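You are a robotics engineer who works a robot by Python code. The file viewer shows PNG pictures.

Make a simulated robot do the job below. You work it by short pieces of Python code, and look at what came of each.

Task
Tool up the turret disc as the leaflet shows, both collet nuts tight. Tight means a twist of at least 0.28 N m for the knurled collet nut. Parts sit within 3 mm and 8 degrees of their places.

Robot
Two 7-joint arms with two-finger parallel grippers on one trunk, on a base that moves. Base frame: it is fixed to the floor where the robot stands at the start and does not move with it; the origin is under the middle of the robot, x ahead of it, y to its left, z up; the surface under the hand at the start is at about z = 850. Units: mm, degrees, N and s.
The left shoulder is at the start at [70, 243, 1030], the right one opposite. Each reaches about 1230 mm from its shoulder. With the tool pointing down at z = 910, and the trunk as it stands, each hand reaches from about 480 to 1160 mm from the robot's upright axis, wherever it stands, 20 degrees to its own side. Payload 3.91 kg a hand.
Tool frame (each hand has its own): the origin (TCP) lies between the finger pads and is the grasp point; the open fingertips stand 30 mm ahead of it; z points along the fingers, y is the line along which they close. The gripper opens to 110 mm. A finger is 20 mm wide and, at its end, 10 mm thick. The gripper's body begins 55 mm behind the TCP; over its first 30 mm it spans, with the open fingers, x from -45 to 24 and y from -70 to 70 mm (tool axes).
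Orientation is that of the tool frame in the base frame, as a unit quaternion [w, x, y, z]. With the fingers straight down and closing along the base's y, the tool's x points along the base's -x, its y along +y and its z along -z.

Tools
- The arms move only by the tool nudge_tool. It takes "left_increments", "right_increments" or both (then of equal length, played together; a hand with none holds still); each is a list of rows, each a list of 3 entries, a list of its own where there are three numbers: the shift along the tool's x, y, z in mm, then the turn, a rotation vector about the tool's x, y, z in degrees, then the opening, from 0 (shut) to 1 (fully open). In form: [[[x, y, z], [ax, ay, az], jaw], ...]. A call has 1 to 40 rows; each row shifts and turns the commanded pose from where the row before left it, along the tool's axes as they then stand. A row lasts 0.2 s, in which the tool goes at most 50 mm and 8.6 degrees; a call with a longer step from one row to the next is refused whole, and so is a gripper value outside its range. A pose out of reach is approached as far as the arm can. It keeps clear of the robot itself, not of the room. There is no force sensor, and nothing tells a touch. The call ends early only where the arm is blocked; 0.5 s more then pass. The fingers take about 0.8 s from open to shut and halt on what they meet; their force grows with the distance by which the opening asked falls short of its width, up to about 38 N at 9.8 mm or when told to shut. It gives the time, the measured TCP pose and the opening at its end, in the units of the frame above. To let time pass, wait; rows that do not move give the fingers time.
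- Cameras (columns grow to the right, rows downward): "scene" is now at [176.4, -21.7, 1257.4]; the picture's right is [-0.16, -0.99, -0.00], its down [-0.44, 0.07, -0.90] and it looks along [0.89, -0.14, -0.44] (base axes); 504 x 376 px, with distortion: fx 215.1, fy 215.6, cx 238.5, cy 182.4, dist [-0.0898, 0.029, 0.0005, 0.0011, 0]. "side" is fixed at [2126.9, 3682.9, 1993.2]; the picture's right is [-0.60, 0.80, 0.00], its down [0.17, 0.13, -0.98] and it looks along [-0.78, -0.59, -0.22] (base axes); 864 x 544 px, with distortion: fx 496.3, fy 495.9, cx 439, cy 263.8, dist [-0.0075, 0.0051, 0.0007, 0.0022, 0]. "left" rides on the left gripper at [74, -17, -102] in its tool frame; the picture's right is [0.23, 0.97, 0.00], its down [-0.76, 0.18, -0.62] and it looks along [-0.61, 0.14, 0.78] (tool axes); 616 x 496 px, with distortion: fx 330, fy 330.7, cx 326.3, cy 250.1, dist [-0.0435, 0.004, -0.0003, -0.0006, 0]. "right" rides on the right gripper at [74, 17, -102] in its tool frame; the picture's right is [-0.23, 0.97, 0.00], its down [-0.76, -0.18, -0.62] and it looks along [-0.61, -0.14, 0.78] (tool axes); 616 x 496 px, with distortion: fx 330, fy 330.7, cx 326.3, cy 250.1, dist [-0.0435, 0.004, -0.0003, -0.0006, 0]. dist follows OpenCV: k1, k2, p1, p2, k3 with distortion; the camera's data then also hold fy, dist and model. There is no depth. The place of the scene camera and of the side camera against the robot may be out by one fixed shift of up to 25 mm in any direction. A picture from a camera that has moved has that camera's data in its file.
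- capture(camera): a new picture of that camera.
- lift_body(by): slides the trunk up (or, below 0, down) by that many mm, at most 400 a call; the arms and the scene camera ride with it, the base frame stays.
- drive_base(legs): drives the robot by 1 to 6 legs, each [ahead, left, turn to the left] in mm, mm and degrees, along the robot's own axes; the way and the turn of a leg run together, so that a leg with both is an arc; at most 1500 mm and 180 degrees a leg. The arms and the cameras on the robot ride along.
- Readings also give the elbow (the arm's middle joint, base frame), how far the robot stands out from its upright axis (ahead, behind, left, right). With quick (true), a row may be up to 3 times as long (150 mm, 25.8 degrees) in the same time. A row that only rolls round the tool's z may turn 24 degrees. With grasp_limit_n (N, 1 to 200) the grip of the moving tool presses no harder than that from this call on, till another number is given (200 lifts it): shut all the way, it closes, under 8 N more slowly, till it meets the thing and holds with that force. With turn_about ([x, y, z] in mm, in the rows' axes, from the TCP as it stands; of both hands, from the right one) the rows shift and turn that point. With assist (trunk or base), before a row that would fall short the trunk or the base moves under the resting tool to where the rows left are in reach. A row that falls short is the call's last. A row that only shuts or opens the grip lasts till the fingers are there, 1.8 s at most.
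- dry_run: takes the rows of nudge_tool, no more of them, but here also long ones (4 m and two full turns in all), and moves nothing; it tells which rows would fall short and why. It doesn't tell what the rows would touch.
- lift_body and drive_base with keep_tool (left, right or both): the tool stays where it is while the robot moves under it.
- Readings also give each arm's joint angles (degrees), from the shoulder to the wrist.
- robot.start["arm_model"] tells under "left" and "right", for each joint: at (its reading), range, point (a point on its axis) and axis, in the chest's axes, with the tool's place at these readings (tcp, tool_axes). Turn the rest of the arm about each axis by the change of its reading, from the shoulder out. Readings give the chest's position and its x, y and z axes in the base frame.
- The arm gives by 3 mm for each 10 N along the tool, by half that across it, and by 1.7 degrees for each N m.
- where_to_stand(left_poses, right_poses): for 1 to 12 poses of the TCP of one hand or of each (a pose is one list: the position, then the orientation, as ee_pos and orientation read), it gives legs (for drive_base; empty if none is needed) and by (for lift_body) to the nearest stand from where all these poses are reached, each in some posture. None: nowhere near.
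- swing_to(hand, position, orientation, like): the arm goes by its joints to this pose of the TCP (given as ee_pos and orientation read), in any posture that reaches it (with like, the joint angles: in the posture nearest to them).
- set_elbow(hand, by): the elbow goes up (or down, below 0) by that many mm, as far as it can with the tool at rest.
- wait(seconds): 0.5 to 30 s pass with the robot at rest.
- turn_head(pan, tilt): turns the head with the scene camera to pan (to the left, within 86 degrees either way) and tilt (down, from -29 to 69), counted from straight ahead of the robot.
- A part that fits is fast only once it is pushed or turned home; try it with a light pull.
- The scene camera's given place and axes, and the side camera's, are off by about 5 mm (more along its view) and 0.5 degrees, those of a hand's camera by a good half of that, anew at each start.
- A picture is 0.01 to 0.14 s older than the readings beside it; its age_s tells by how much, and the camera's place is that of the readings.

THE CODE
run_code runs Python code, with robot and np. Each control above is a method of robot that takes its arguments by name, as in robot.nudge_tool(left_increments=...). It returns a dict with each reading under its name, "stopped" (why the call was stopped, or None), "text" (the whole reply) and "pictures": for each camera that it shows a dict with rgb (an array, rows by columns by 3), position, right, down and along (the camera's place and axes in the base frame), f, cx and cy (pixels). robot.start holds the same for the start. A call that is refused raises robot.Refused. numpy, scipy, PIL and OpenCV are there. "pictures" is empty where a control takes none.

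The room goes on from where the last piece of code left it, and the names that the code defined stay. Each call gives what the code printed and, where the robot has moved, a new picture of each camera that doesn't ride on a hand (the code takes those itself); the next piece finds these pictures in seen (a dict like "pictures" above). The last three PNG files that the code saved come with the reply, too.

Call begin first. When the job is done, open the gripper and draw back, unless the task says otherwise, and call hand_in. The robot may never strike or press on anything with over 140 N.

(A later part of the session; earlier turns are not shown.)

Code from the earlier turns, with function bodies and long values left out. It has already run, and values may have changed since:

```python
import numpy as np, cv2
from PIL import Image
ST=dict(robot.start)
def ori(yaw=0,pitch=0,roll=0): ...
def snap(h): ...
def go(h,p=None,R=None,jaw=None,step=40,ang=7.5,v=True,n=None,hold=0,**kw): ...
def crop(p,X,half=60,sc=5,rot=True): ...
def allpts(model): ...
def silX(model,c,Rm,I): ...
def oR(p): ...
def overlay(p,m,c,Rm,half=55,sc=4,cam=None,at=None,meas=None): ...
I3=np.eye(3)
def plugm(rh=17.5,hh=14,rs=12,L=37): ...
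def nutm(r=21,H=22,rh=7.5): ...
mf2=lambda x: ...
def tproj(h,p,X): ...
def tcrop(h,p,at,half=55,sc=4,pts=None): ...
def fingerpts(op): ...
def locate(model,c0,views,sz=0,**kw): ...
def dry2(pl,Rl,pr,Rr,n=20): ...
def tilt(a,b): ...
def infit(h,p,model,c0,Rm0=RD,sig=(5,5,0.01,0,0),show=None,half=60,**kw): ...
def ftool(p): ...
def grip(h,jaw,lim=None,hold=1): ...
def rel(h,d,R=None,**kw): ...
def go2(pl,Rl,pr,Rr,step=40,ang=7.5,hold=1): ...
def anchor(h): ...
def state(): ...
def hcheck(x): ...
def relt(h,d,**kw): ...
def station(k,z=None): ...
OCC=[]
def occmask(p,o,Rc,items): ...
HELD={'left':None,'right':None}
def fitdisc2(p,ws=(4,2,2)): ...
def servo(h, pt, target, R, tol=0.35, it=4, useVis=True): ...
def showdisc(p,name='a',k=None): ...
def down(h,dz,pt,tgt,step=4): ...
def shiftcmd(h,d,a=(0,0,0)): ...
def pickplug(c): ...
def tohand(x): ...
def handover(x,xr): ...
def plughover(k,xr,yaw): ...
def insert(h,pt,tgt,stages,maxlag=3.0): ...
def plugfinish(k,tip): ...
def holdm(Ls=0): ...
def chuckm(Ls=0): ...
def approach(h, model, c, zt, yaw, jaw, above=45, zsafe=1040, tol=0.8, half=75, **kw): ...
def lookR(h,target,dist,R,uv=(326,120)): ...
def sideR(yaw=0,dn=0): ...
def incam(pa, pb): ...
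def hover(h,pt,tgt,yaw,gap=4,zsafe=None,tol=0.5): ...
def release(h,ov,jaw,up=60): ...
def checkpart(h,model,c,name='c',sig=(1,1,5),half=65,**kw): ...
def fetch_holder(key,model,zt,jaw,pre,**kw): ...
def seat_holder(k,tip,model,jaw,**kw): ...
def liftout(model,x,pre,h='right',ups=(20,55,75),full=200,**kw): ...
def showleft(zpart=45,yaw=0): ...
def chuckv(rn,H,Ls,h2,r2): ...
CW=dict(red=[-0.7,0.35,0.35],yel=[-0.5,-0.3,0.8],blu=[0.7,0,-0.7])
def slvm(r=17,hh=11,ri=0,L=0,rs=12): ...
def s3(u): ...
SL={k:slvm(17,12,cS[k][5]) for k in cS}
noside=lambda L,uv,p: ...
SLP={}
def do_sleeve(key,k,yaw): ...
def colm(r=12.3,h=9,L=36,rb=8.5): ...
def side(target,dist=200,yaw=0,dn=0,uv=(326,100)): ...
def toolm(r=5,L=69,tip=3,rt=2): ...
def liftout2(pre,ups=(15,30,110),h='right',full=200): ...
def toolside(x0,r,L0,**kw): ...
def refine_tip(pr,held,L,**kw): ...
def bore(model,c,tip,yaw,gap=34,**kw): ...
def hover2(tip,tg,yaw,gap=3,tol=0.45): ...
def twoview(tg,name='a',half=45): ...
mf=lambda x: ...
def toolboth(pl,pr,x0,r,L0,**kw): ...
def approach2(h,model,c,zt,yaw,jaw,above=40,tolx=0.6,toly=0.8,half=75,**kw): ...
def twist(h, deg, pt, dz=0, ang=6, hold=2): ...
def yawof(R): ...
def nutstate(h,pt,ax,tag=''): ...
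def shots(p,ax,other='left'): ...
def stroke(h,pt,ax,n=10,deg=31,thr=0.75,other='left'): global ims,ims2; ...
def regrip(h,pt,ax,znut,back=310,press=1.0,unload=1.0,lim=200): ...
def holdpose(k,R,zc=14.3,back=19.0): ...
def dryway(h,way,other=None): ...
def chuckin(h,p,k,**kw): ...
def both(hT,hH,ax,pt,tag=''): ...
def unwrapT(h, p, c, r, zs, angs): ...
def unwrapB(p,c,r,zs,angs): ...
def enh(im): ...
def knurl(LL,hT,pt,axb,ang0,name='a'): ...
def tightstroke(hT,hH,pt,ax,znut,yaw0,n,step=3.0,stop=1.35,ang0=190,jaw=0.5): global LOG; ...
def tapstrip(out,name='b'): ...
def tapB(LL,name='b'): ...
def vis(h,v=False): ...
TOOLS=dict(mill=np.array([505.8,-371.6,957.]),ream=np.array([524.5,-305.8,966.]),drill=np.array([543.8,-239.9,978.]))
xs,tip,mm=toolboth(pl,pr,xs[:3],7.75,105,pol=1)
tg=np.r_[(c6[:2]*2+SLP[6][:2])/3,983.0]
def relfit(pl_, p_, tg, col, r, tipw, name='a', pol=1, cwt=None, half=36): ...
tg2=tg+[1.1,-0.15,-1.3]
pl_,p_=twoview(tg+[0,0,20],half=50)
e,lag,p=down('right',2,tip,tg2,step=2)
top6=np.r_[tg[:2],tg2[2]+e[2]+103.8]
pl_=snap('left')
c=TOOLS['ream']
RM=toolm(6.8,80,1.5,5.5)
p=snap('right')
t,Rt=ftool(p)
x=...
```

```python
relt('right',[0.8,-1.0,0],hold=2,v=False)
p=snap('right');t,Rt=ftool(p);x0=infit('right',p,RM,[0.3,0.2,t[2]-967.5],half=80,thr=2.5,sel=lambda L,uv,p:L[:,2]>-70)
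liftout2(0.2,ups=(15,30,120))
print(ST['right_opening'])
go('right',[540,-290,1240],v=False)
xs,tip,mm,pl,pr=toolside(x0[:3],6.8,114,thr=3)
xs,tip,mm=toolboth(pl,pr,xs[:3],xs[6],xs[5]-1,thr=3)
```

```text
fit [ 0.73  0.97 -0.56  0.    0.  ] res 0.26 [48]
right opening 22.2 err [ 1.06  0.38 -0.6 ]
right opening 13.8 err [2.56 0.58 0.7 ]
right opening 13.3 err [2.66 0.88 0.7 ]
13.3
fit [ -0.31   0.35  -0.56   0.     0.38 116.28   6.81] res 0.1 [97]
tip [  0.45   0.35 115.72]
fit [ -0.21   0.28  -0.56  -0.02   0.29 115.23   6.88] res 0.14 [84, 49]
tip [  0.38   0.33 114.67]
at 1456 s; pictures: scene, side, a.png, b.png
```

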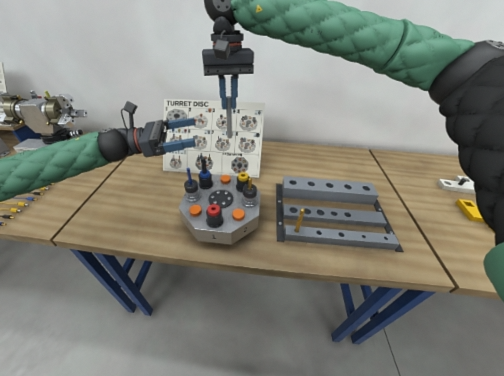

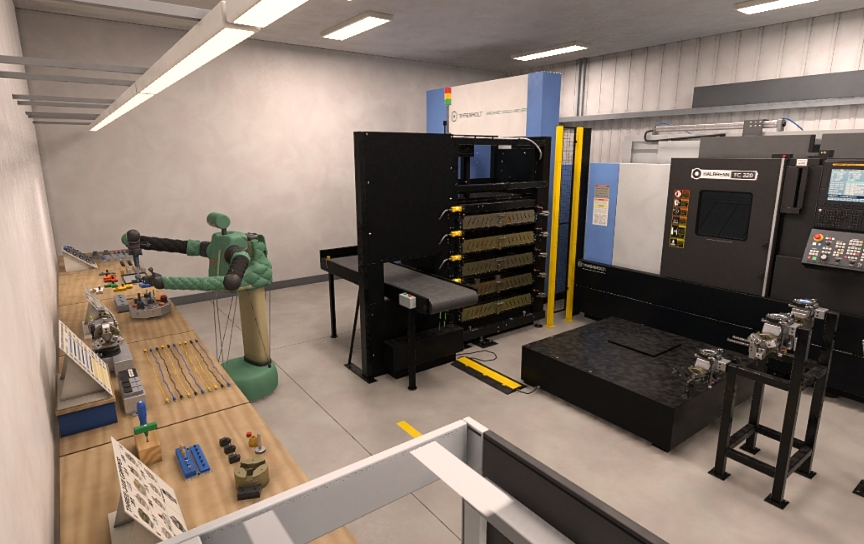

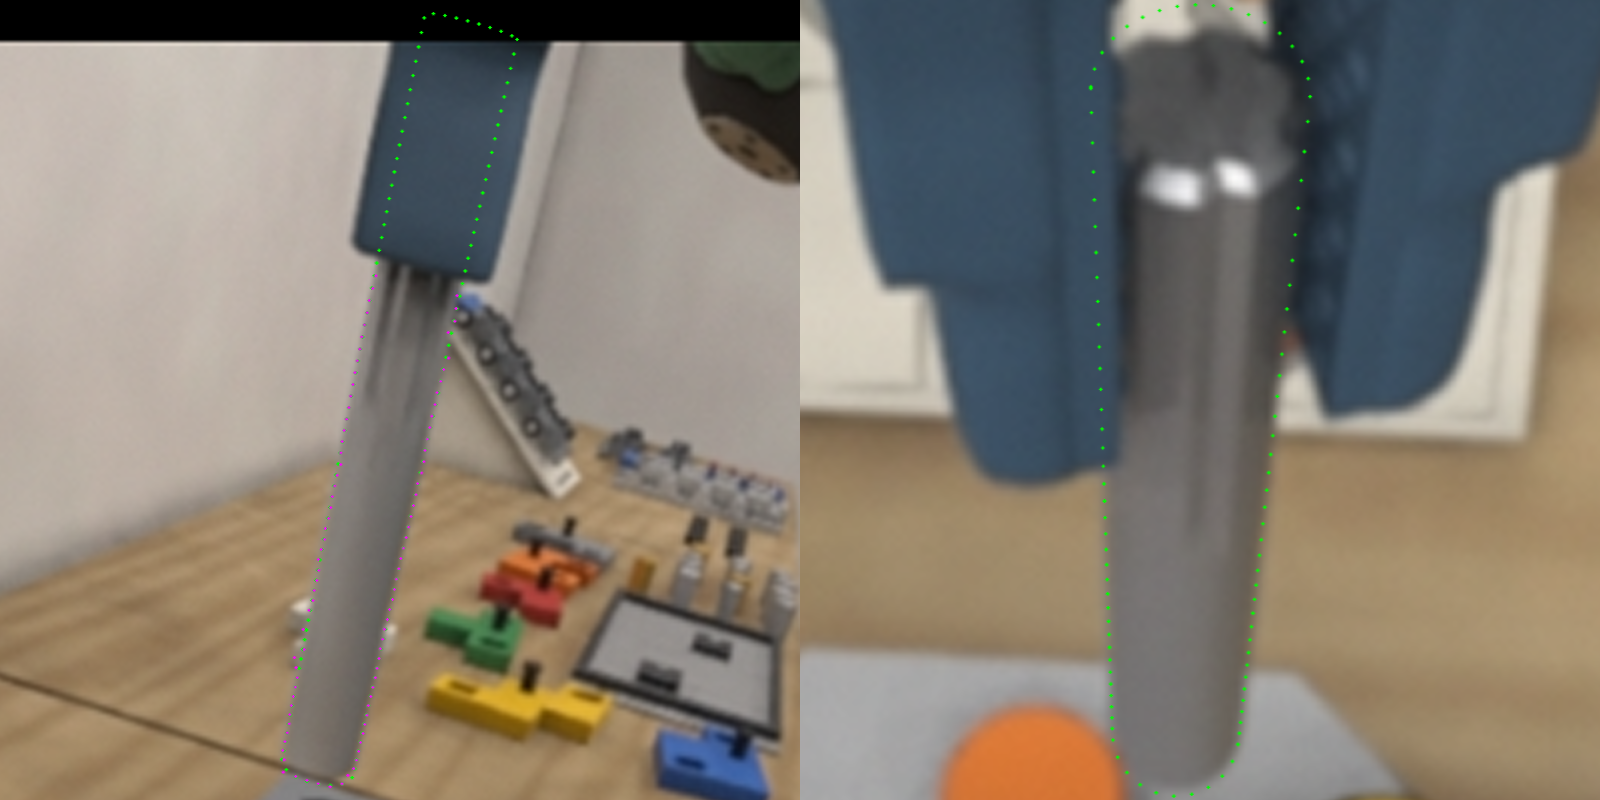

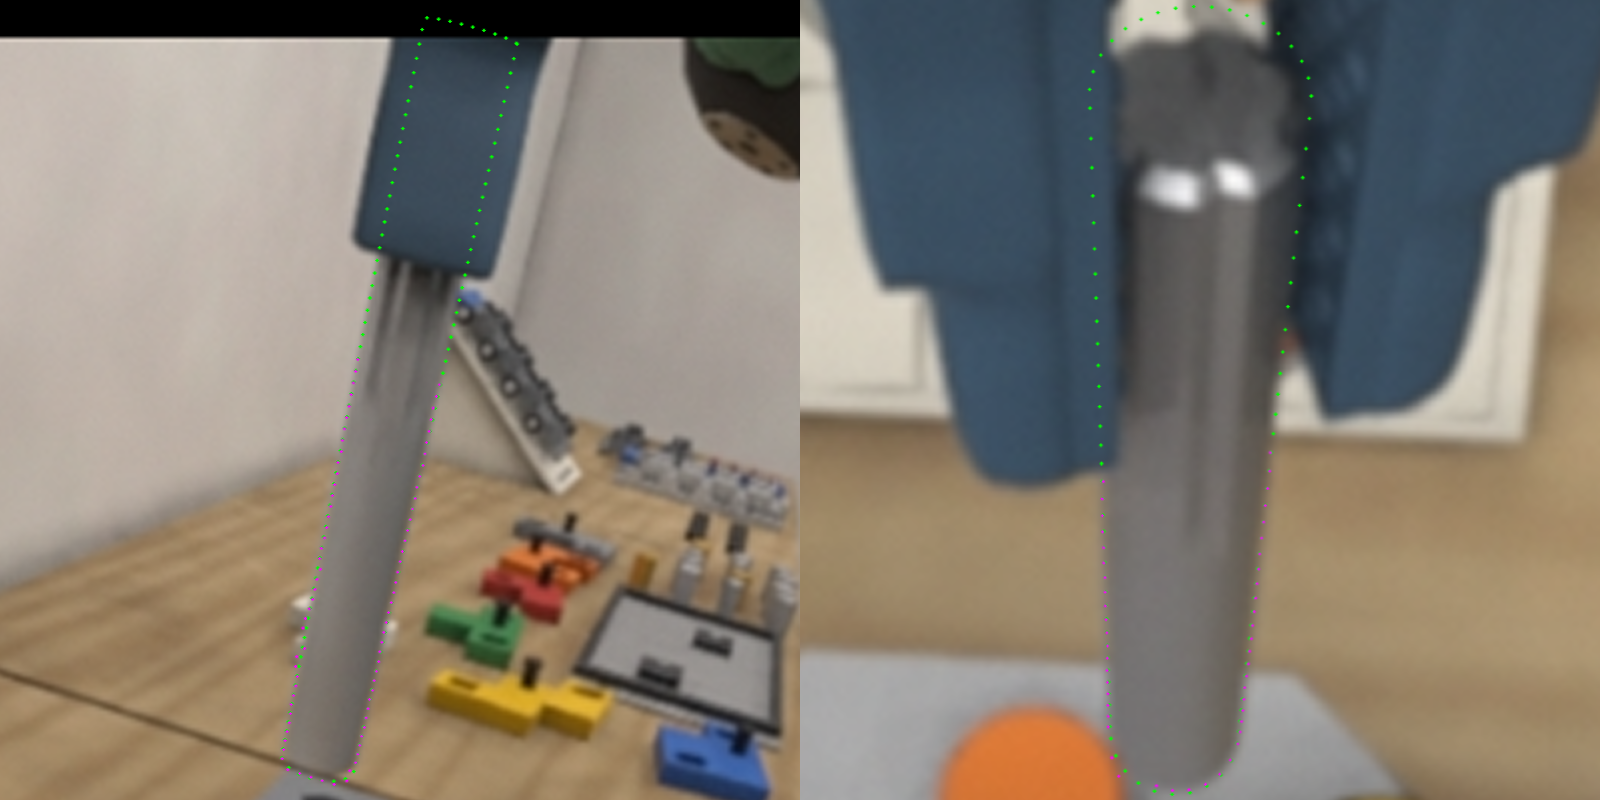

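```python
tip=np.array([0.35,0.33,114.0]);HELD['right']=mm
W4=lookR('left',SLP[4]+[0,0,5],390,sideR(-2,6));print(W4[0])
assert W4[0][1]>165 and W4[0][2]>1030
go('left',[720,260,1120],sideR(-4,8),v=False);go('left',*W4,step=25,hold=1)
c4=bore(SL['yel'],SLP[4],tip,0,gap=34,cw=CW['yel'],usemask=False);state()
tg=np.r_[(c4[:2]*2+SLP[4][:2])/3,983.0]
p=hover2(tip,tg,0,gap=4,tol=0.4)
pl_,p_=twoview(tg,'b',half=36);t,Rt=ftool(p_)
d=relfit(pl_,p_,tg,'yel',6.85,t+Rt@tip,pol=None)
```

```text
[ 730.32  158.27 1054.74]
Traceback (most recent call last):
  File "code159", line 3, in <module>
    assert W4[0][1]>165 and W4[0][2]>1030
           ^^^^^^^^^^^^^^^^^^^^^^^^^^^^^^
AssertionError
at 1456 s; pictures: none, as the robot has not moved
```

```python
W4=lookR('left',SLP[4]+[0,0,5],410,sideR(-2,6));print(W4[0])
go('left',[720,260,1120],sideR(-4,8),v=False);go('left',*W4,step=25,hold=1)
c4=bore(SL['yel'],SLP[4],tip,0,gap=34,cw=CW['yel'],usemask=False);state()
tg=np.r_[(c4[:2]*2+SLP[4][:2])/3,983.0]
p=hover2(tip,tg,0,gap=4,tol=0.4)
pl_,p_=twoview(tg,'b',half=36);t,Rt=ftool(p_)
d=relfit(pl_,p_,tg,'yel',6.85,t+Rt@tip,pol=None)
```

```text
[ 732.3   176.58 1062.56]
left at [ 733.1  178.2 1064.5] err [0.8  1.62 1.94] ang [-0.21  0.03  0.34] open 109.5
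vis [ 715.85 -102.94 1131.47] res 0.17 71 [ 0.61  0.54  0.1  -0.03  0.03  0.03]
fit [ 713.42 -101.5   983.33] res 0.16 [70]
bore offset [-0.05  0.08  0.  ]
L [80.2, 61.0, -90.9, 106.9, -8.1, 45.0, -95.4] [360.4, 694.7, 1162.8] R [96.1, 39.8, -84.7, 110.1, -83.0, 96.7, -108.8] [504.0, -558.3, 1262.0] chest [11.9, 2.9, 1212.7]
 servo err [ 0.57 -0.04 -0.46] [0.04 0.11 0.18]
 servo err [ 0.47 -0.02 -0.46] [0.04 0.11 0.17]
 servo err [-0.39 -0.01  0.38] [-0.01  0.14  0.2 ]
fit [ 713.24 -101.3   988.09] res 0.32 [19, 26]
tip - sleeve [-0.19  0.23  5.09]  predicted [0.42 0.01 3.61]
at 1466 s; pictures: scene, side, c.png, b.png, a.png
```

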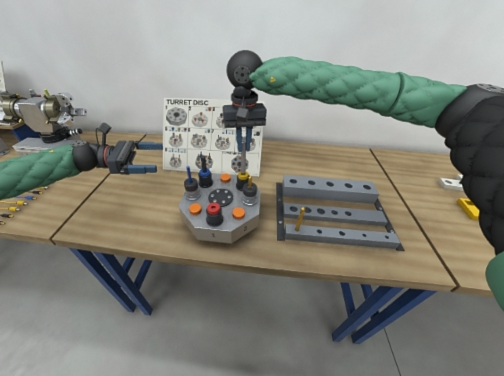

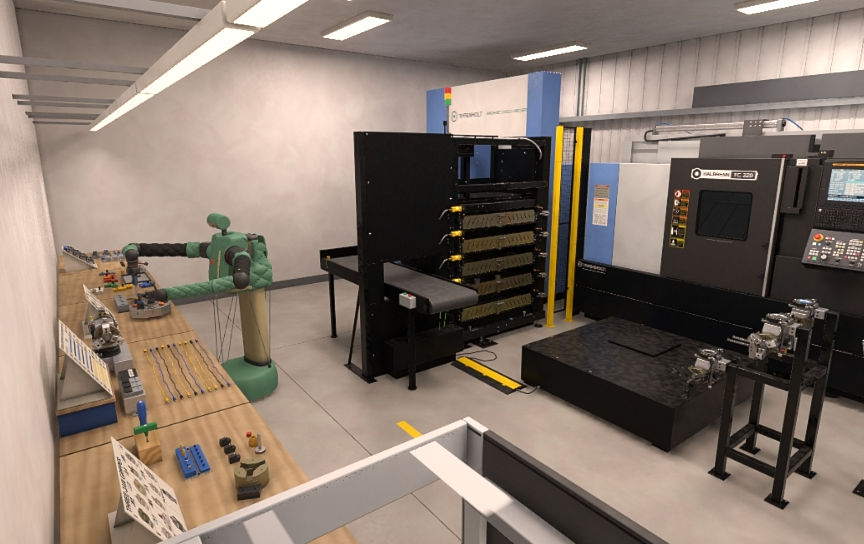

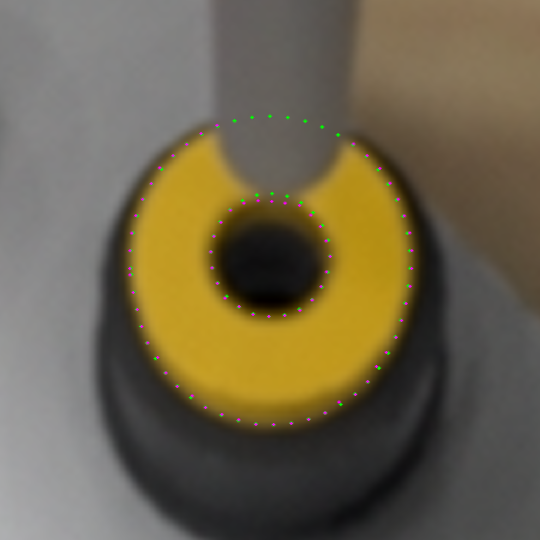

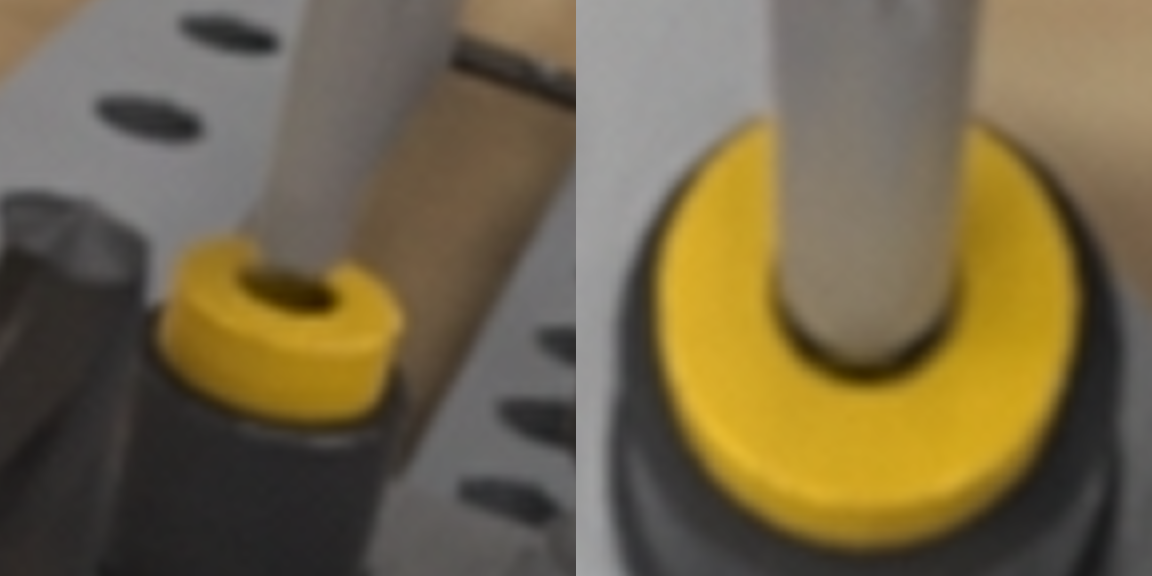

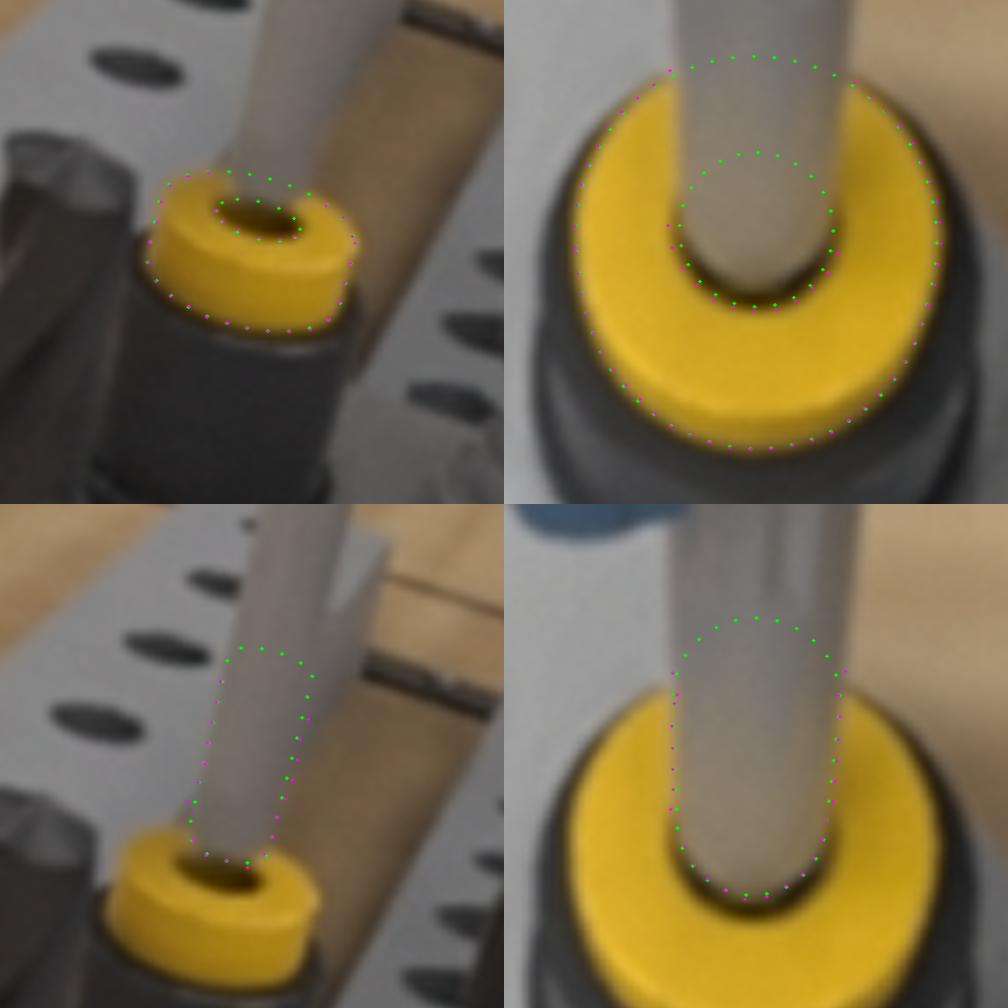

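```python
tg2=tg+[0.6,-0.2,-1.4]
e,ov,p=insert('right',tip,tg2,[3,3,3,4,6,8,8,6,4,3,3,3,3,3],maxlag=2.0)
pl_,p_=twoview(tg+[0,0,20],half=50)
```

```text
down 3 pt-tgt [-0.13  0.41  2.25] lag [ 2.59 -0.75  0.12] tilt [ 0.01 -0.14 -0.17] 13.3
down 3 pt-tgt [-0.06  0.76 -0.46] lag [ 2.66 -0.34  0.41] tilt [-0.02 -0.13 -0.17] 13.3
down 3 pt-tgt [ 0.12  0.28 -3.9 ] lag [ 2.92 -0.85 -0.03] tilt [-0.01 -0.1  -0.19] 13.3
down 4 pt-tgt [ 0.35  0.31 -6.91] lag [ 3.14 -0.52  0.96] tilt [-0.15 -0.1  -0.17] 13.3
down 6 pt-tgt [  0.17   0.33 -13.01] lag [ 2.96 -0.56  0.86] tilt [-0.13 -0.1  -0.15] 13.3
down 8 pt-tgt [  0.32  -0.12 -21.08] lag [ 3.07 -1.27  0.79] tilt [ 0.   -0.12 -0.14] 13.3
down 8 pt-tgt [  0.16   0.16 -28.7 ] lag [ 2.92 -1.01  1.17] tilt [ 0.02 -0.12 -0.16] 13.3
down 6 pt-tgt [  0.13   0.27 -35.71] lag [ 2.99 -0.61  0.16] tilt [-0.13 -0.07 -0.2 ] 13.3
down 4 pt-tgt [  0.26   0.27 -40.12] lag [ 3.06 -0.68 -0.26] tilt [-0.1  -0.1  -0.17] 13.3
down 3 pt-tgt [ -0.09   0.23 -42.87] lag [ 2.65 -0.68 -0.  ] tilt [-0.11 -0.13 -0.17] 13.3
down 3 pt-tgt [  0.02   0.25 -45.53] lag [ 2.79 -0.79  0.34] tilt [-0.05 -0.11 -0.2 ] 13.3
down 3 pt-tgt [ -0.63   0.2  -45.85] lag [ 1.94 -0.76  3.02] tilt [-0.09 -0.21 -0.2 ] 13.3
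contact, overtravel 3.1
at 1475 s; pictures: scene, side, a.png
```

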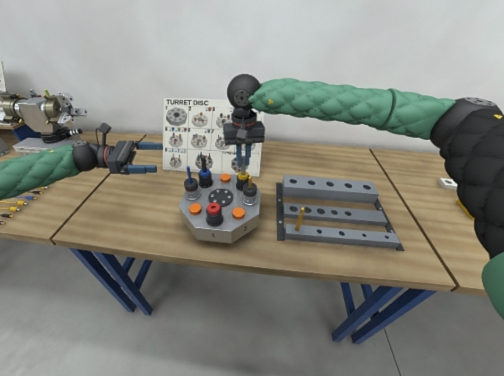

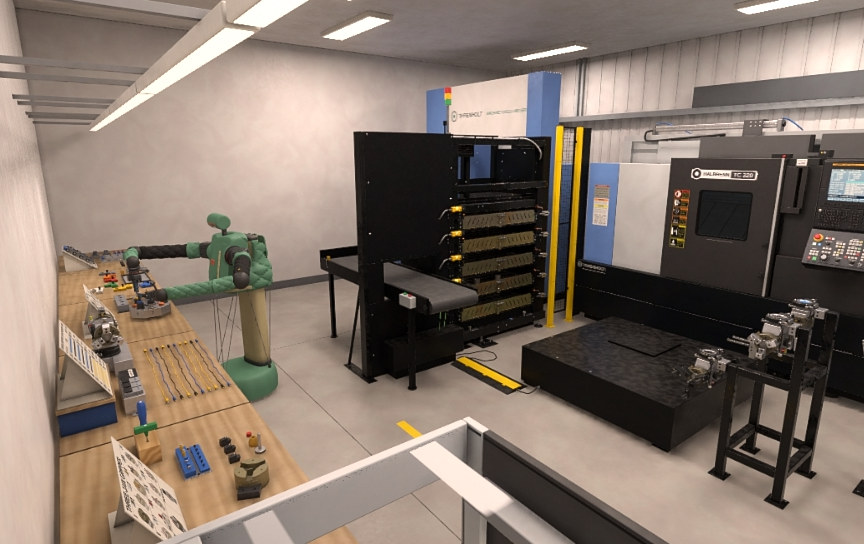

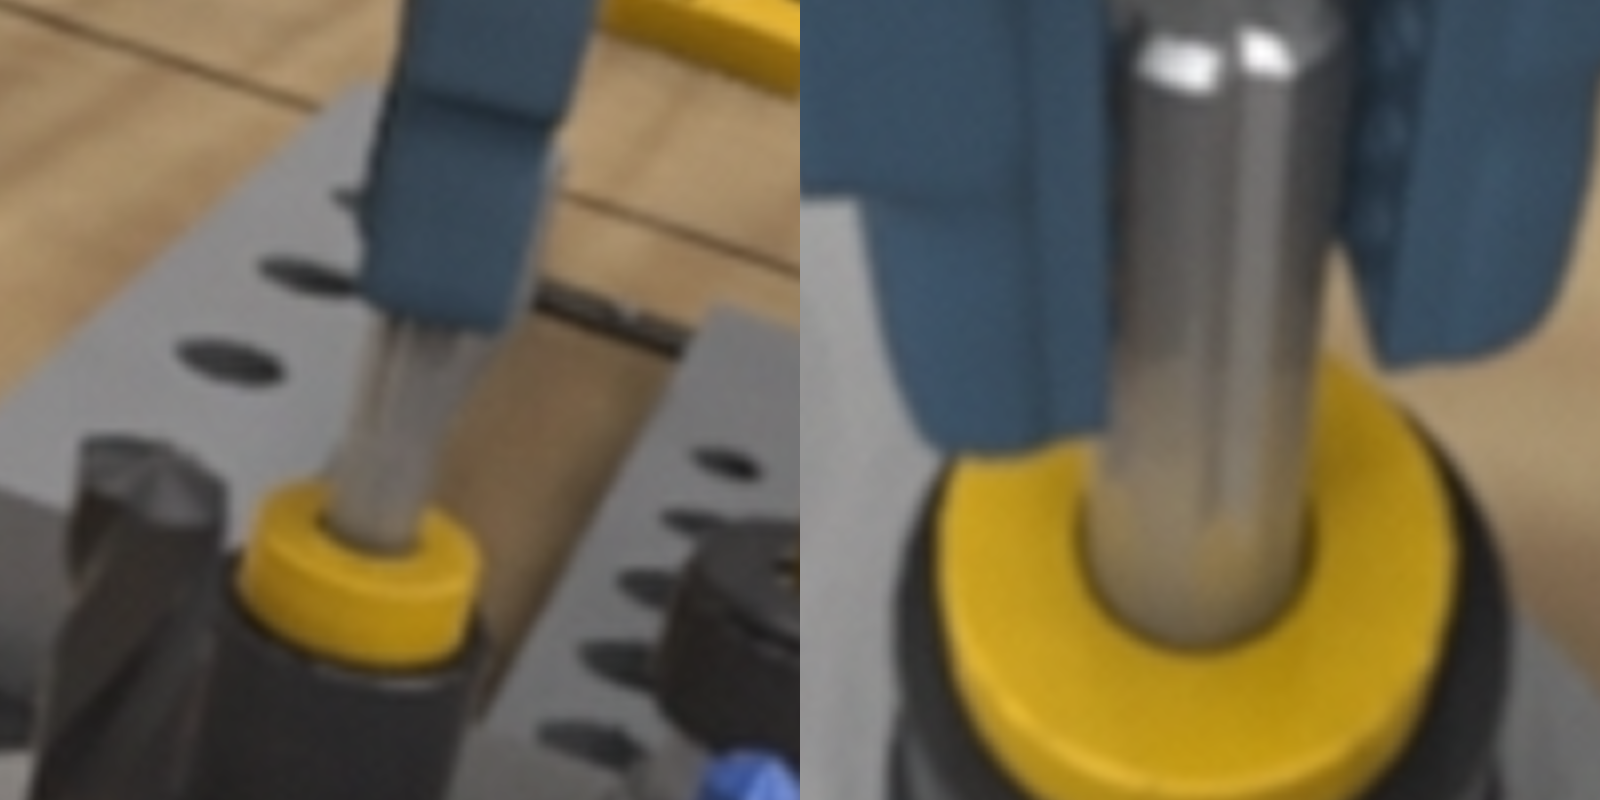

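```python
e,lag,p=down('right',2,tip,tg2,step=2)
release('right',lag[2],0.33,up=55)
top4=np.r_[tg[:2],tg2[2]+e[2]+114];print(top4)
rel('right',[0,0,100],hold=1,v=False)
OCC.append((toolm(7,110,1,6),top4,I3))
pl_=snap('left');Image.fromarray(crop(pl_,tg+[0,0,20],100,4,rot=False)).save('b.png')
go('left',[720,260,1120],sideR(-4,8),v=False)
go('right',[600,-220,1200],ori(-106),jaw=0.36,v=False)
c=TOOLS['drill'];go('right',[c[0],c[1],1070],ori(-106),hold=2);anchor('right')
DM=toolm(5.8,93,4,1)
p=snap('right');t,Rt=ftool(p);x=infit('right',p,DM,Rt.T@(c-t),half=80,cw=CW['yel'],sel=lambda L,uv,p:L[:,2]>-80);print(t+Rt@x[:3])
Image.fromarray(infit.im).save('a.png');state()
```

```text
down 2 pt-tgt [ -0.63   0.24 -45.83] lag [ 1.93 -0.6   5.04] tilt [-0.15 -0.22 -0.2 ] 13.3
right opening 36.2 err [2.01 0.32 1.33]
[ 713.43 -101.53 1049.77]
right at [ 547.  -241.5 1068.5] err [ 3.2 -1.6 -1.5] ang [ 0.16 -0.02  0.15] open 39.1
fit [-1.43 -4.08 90.92  0.    0.  ] res 0.18 [29]
[ 542.74 -241.68  977.99]
L [86.6, 67.4, -92.6, 105.8, -8.6, 54.9, -91.4] [311.6, 724.9, 1196.7] R [99.5, 62.7, -93.8, 134.9, -84.1, 89.9, -2.1] [350.9, -707.7, 1254.9] chest [10.2, 1.0, 1211.9]
at 1486 s; pictures: scene, side, b.png, a.png
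```

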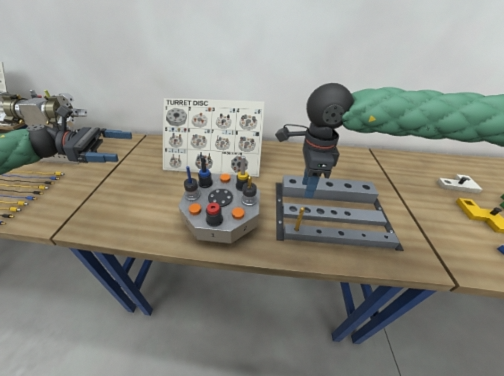

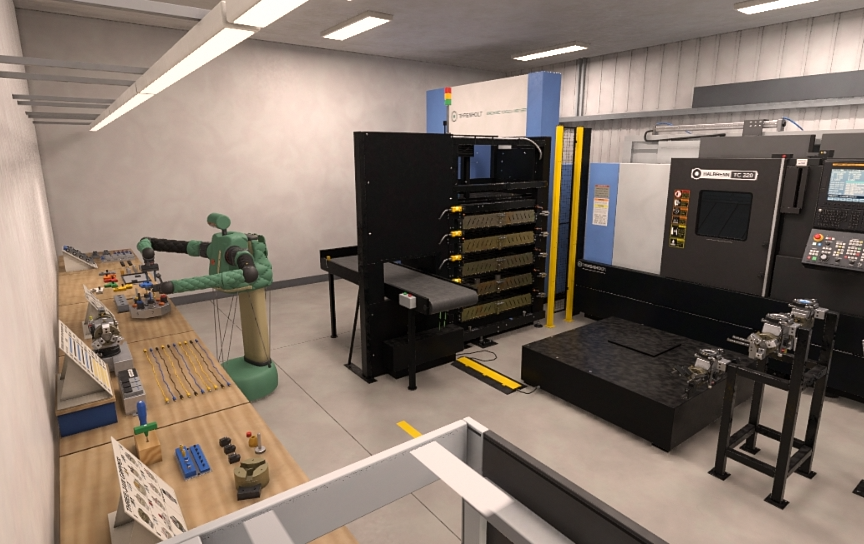

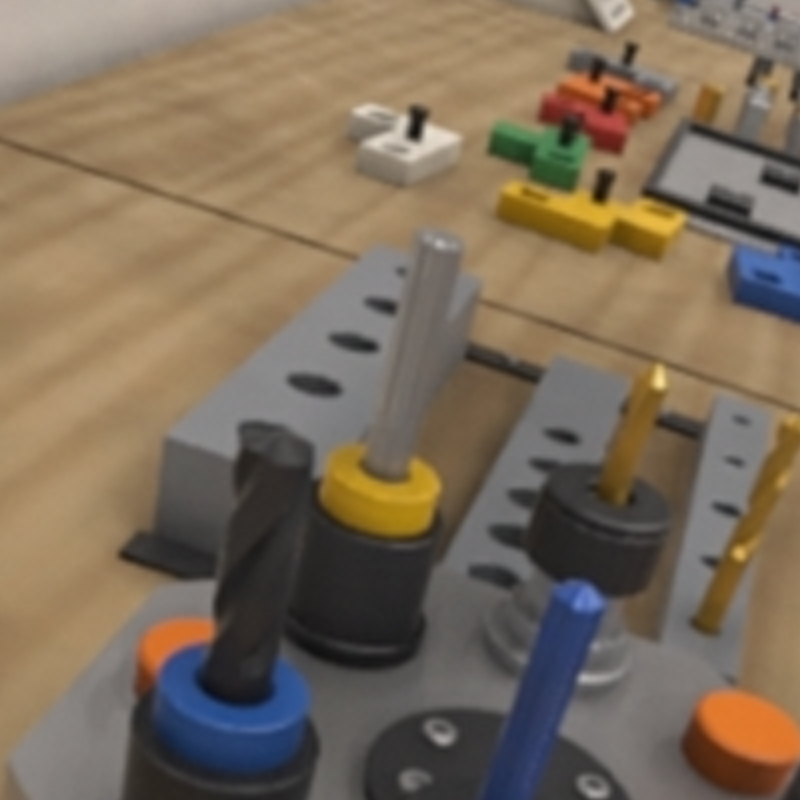

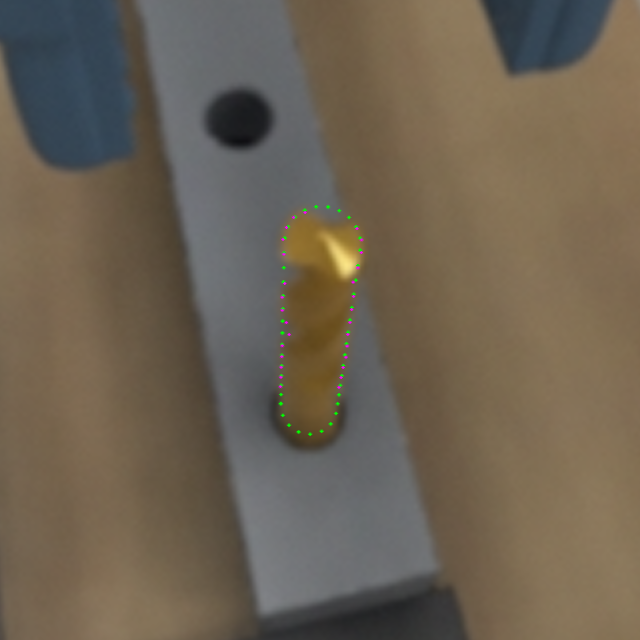

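```python
x=approach2('right',DM,np.array([543.0,-240.3,978.]),-1.0,-106,0.33,above=42,tolx=1.2,half=85,cw=CW['yel'],sel=lambda L,uv,p:L[:,2]>-80);state()
```

```text
fit [-0.28  1.59 41.91  0.    0.  ] res 0.19 [38]
fit [-1.38 -0.11 -0.44  0.    0.  ] res 0.18 [48]
fit [-1.11  0.63 -1.47  0.    0.  ] res 0.38 [50]
  part in base [ 542.04 -240.92  978.  ] tilt [ 0.09 -0.04  0.12]
L [84.2, 67.4, -90.5, 105.7, -9.6, 55.0, -91.3] [308.4, 726.5, 1197.9] R [90.6, 62.5, -97.7, 135.3, -95.4, 84.5, -1.1] [352.8, -704.6, 1221.1] chest [9.5, 0.1, 1221.1]
at 1490 s; pictures: scene, side, a.png
```

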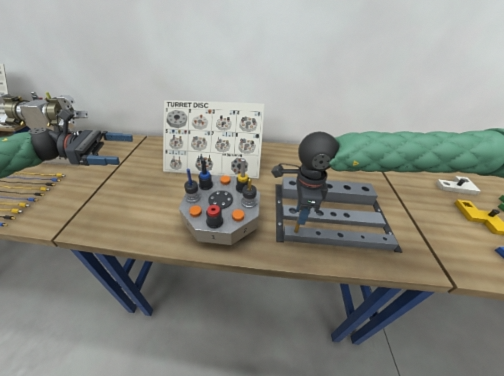

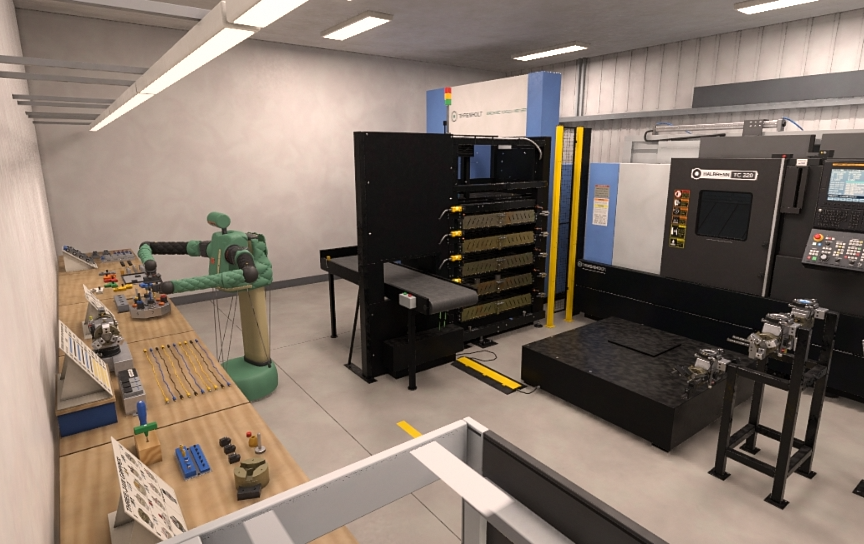

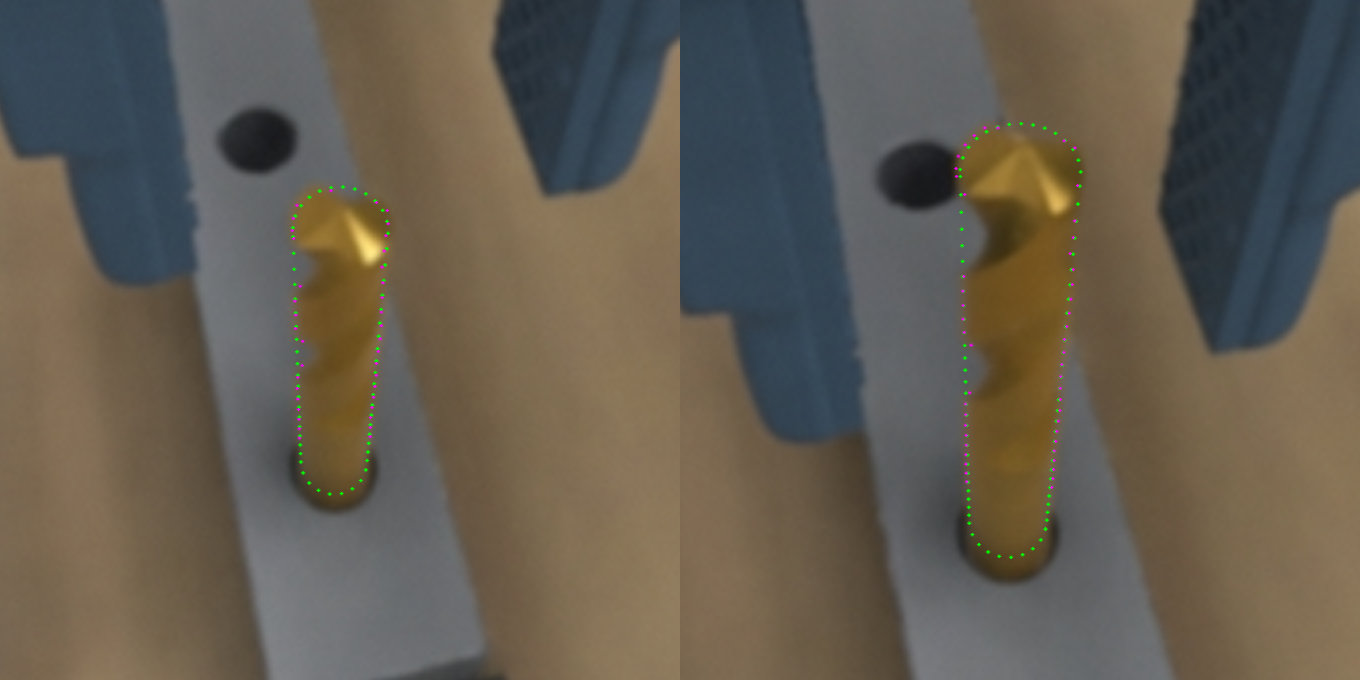

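```python
x0=x.copy();x0[0]=0
liftout2(0.18,ups=(15,30,120))
print(ST['right_opening'])
go('right',[555,-230,1240],v=False)
xs,tip,mm,pl,pr=toolside(x0[:3],5.8,124,thr=3,cw=CW['yel'])
xs,tip,mm=toolboth(pl,pr,xs[:3],xs[6],xs[5]-1,thr=3,cw=CW['yel'])
```

```text
right opening 20.0 err [-1.38  2.61  0.21]
right opening 11.4 err [-1.18  2.81  0.01]
right opening 11.0 err [-1.88  1.51  1.01]
11.0
fit [ -1.14   0.35  -1.47   0.     0.25 123.62   5.52] res 0.1 [101]
tip [ -0.61   0.35 122.15]
fit [ -1.26   0.33  -1.47   0.11   0.33 122.78   5.48] res 0.17 [87, 48]
tip [ -0.54   0.1  121.31]
at 1502 s; pictures: scene, side, a.png, b.png
```

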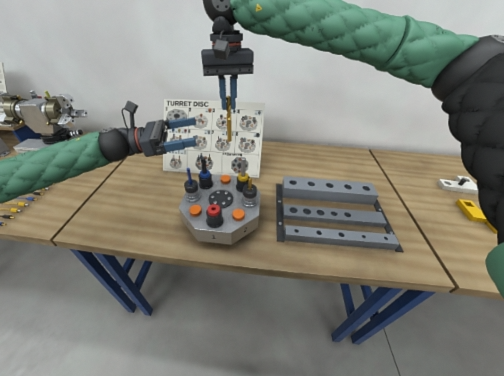

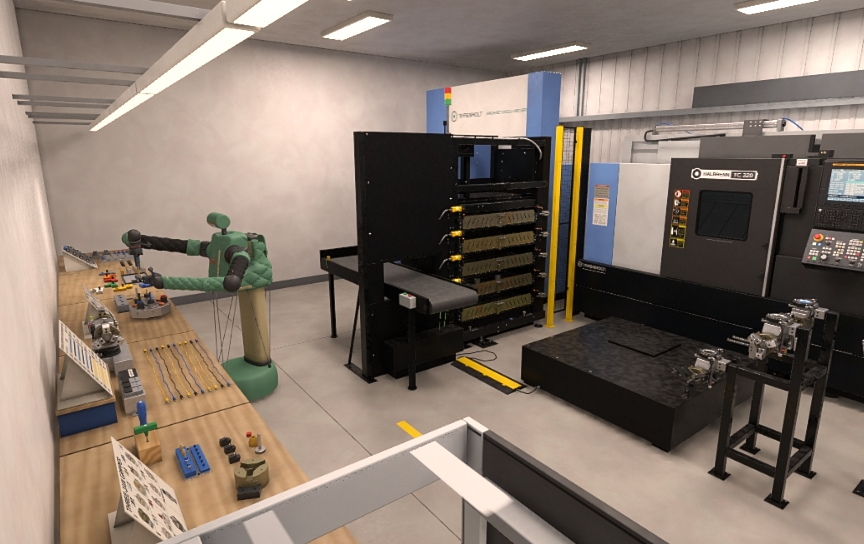

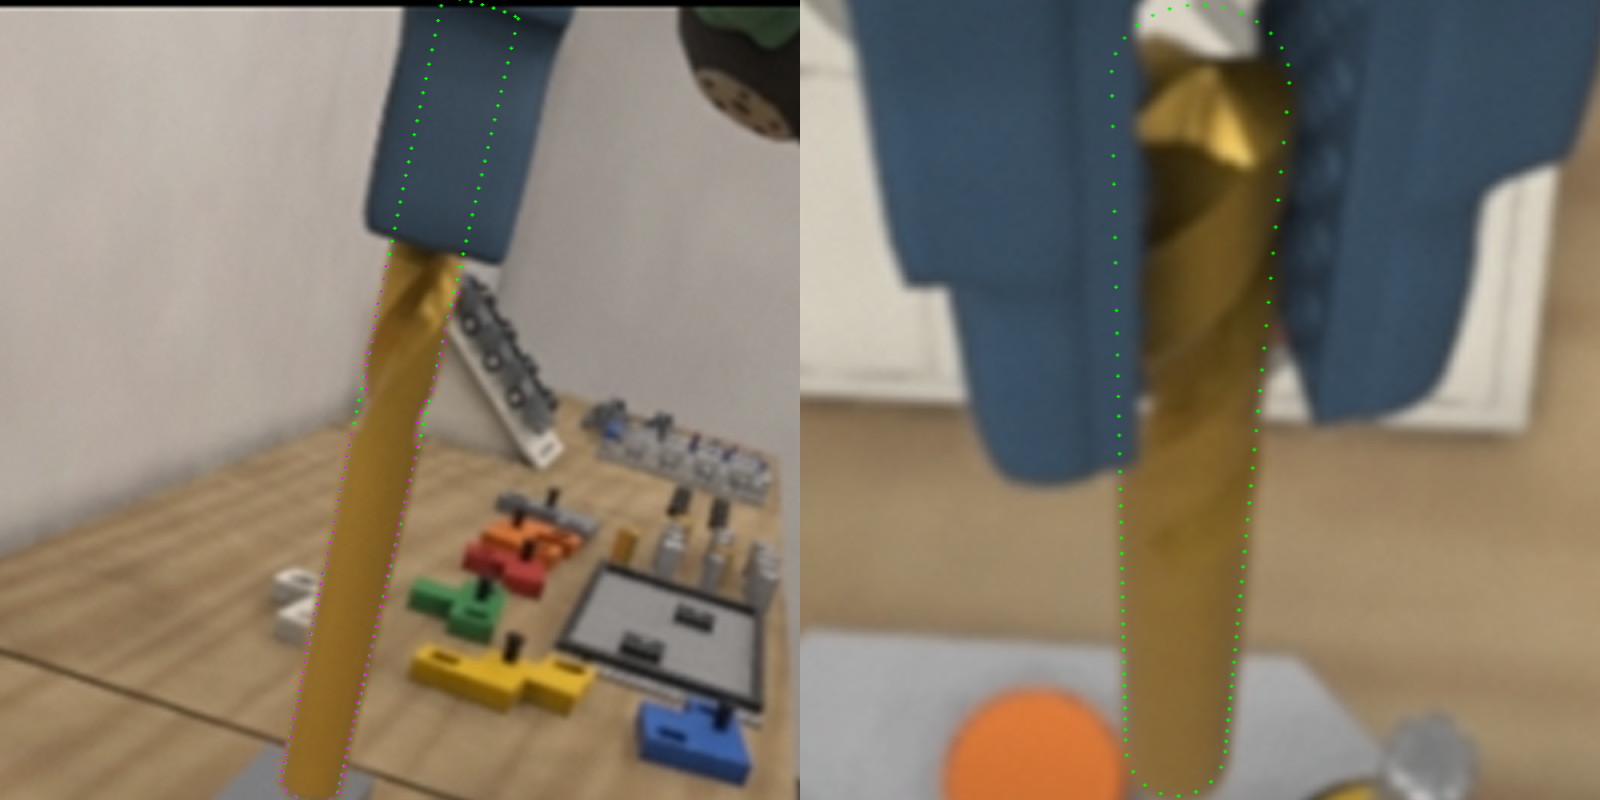

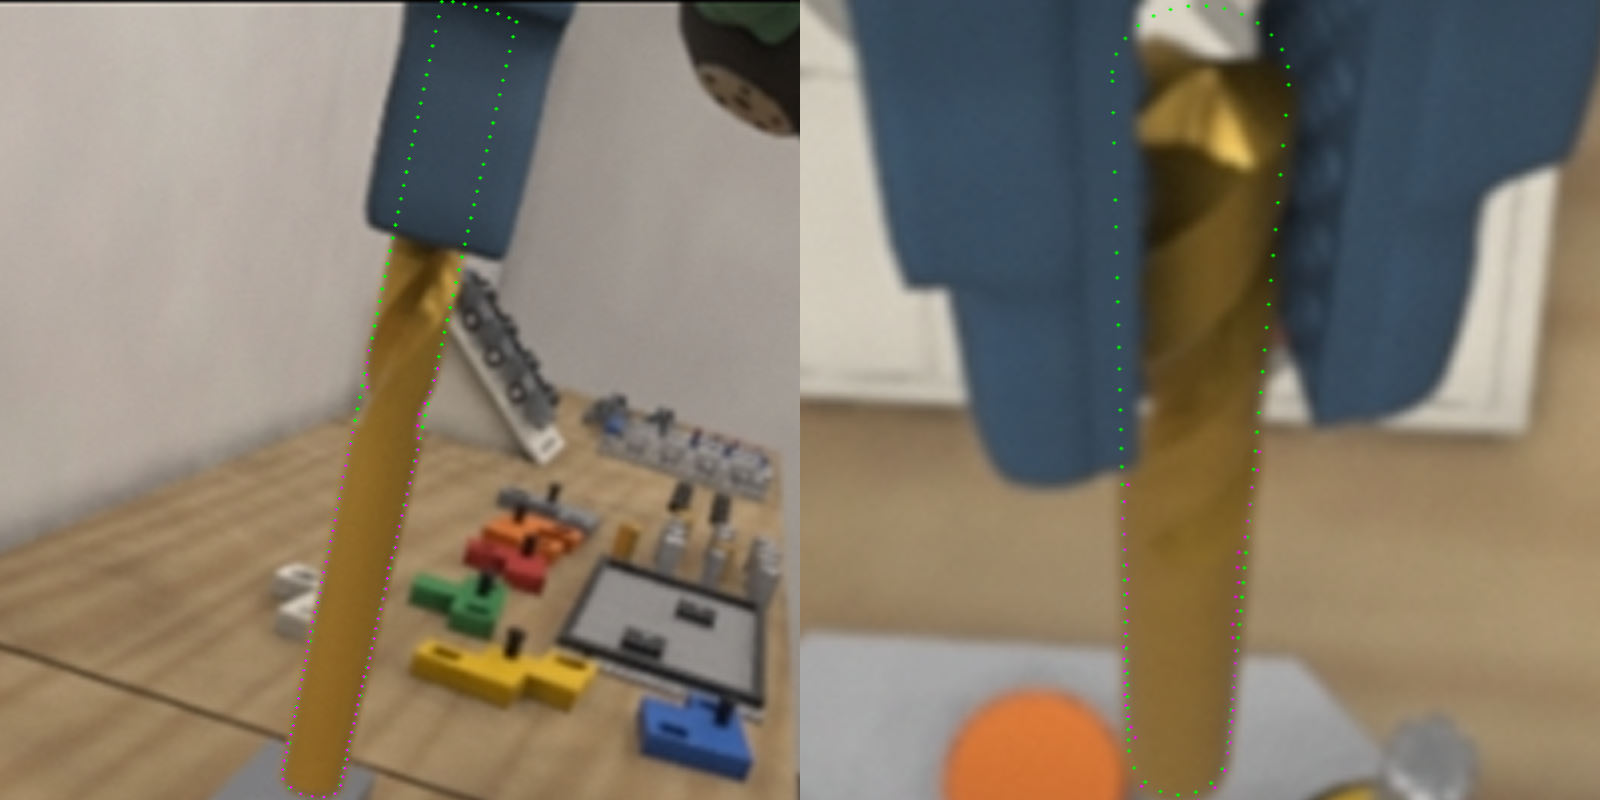

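```python
tip=np.array([-0.55,0.25,121.3]);HELD['right']=mm
W1=lookR('left',SLP[1]+[0,0,5],310,sideR(0,8));print(W1[0])
go('left',[660,260,1130],sideR(0,8),v=False);go('left',*W1,step=25,hold=1);state()
c1=bore(SL['red'],SLP[1],tip,0,gap=34,cw=CW['red'],usemask=False);state()
tg=np.r_[(c1[:2]*2+SLP[1][:2])/3,983.2]
p=hover2(tip,tg+[0.6,-0.1,-1.2],0,gap=5,tol=0.4)
pl_,p_=twoview(tg,'b',half=36);t,Rt=ftool(p_)
d=relfit(pl_,p_,tg,'red',5.8,t+Rt@tip-[0.6,-0.1,-1.2],pol=None)
```

```text
[ 581.65  189.87 1030.36]
left at [ 579.2  188.9 1031.9] err [-2.45 -0.97  1.54] ang [-0.2  -0.14  0.33] open 109.5
L [74.2, 73.2, -91.8, 125.9, -12.1, 35.1, -98.4] [252.5, 750.3, 1165.9] R [103.0, 34.8, -82.1, 107.2, -75.6, 101.2, -105.6] [520.3, -522.2, 1329.5] chest [10.5, 2.8, 1220.7]
vis [ 579.15    3.34 1138.89] res 0.16 70 [ 0.25 -0.02  0.42 -0.01  0.01  0.01]
fit [579.45   3.9  983.7 ] res 0.26 [67]
bore offset [ 0.2  -0.47  0.  ]
L [74.6, 73.2, -91.9, 125.9, -12.2, 35.1, -97.8] [256.0, 749.9, 1168.8] R [98.0, 31.9, -84.5, 122.5, -79.5, 94.5, -88.7] [545.4, -498.1, 1288.7] chest [10.5, 2.2, 1218.0]
 servo err [-0.1  -0.35 -0.38] [ 0.17 -0.   -0.1 ]
fit [578.99   4.54 987.28] res 0.25 [29, 22]
tip - sleeve [-0.4   0.48  4.08]  predicted [0.08 0.38 5.4 ]
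at 1510 s; pictures: scene, side, c.png, b.png, a.png
```

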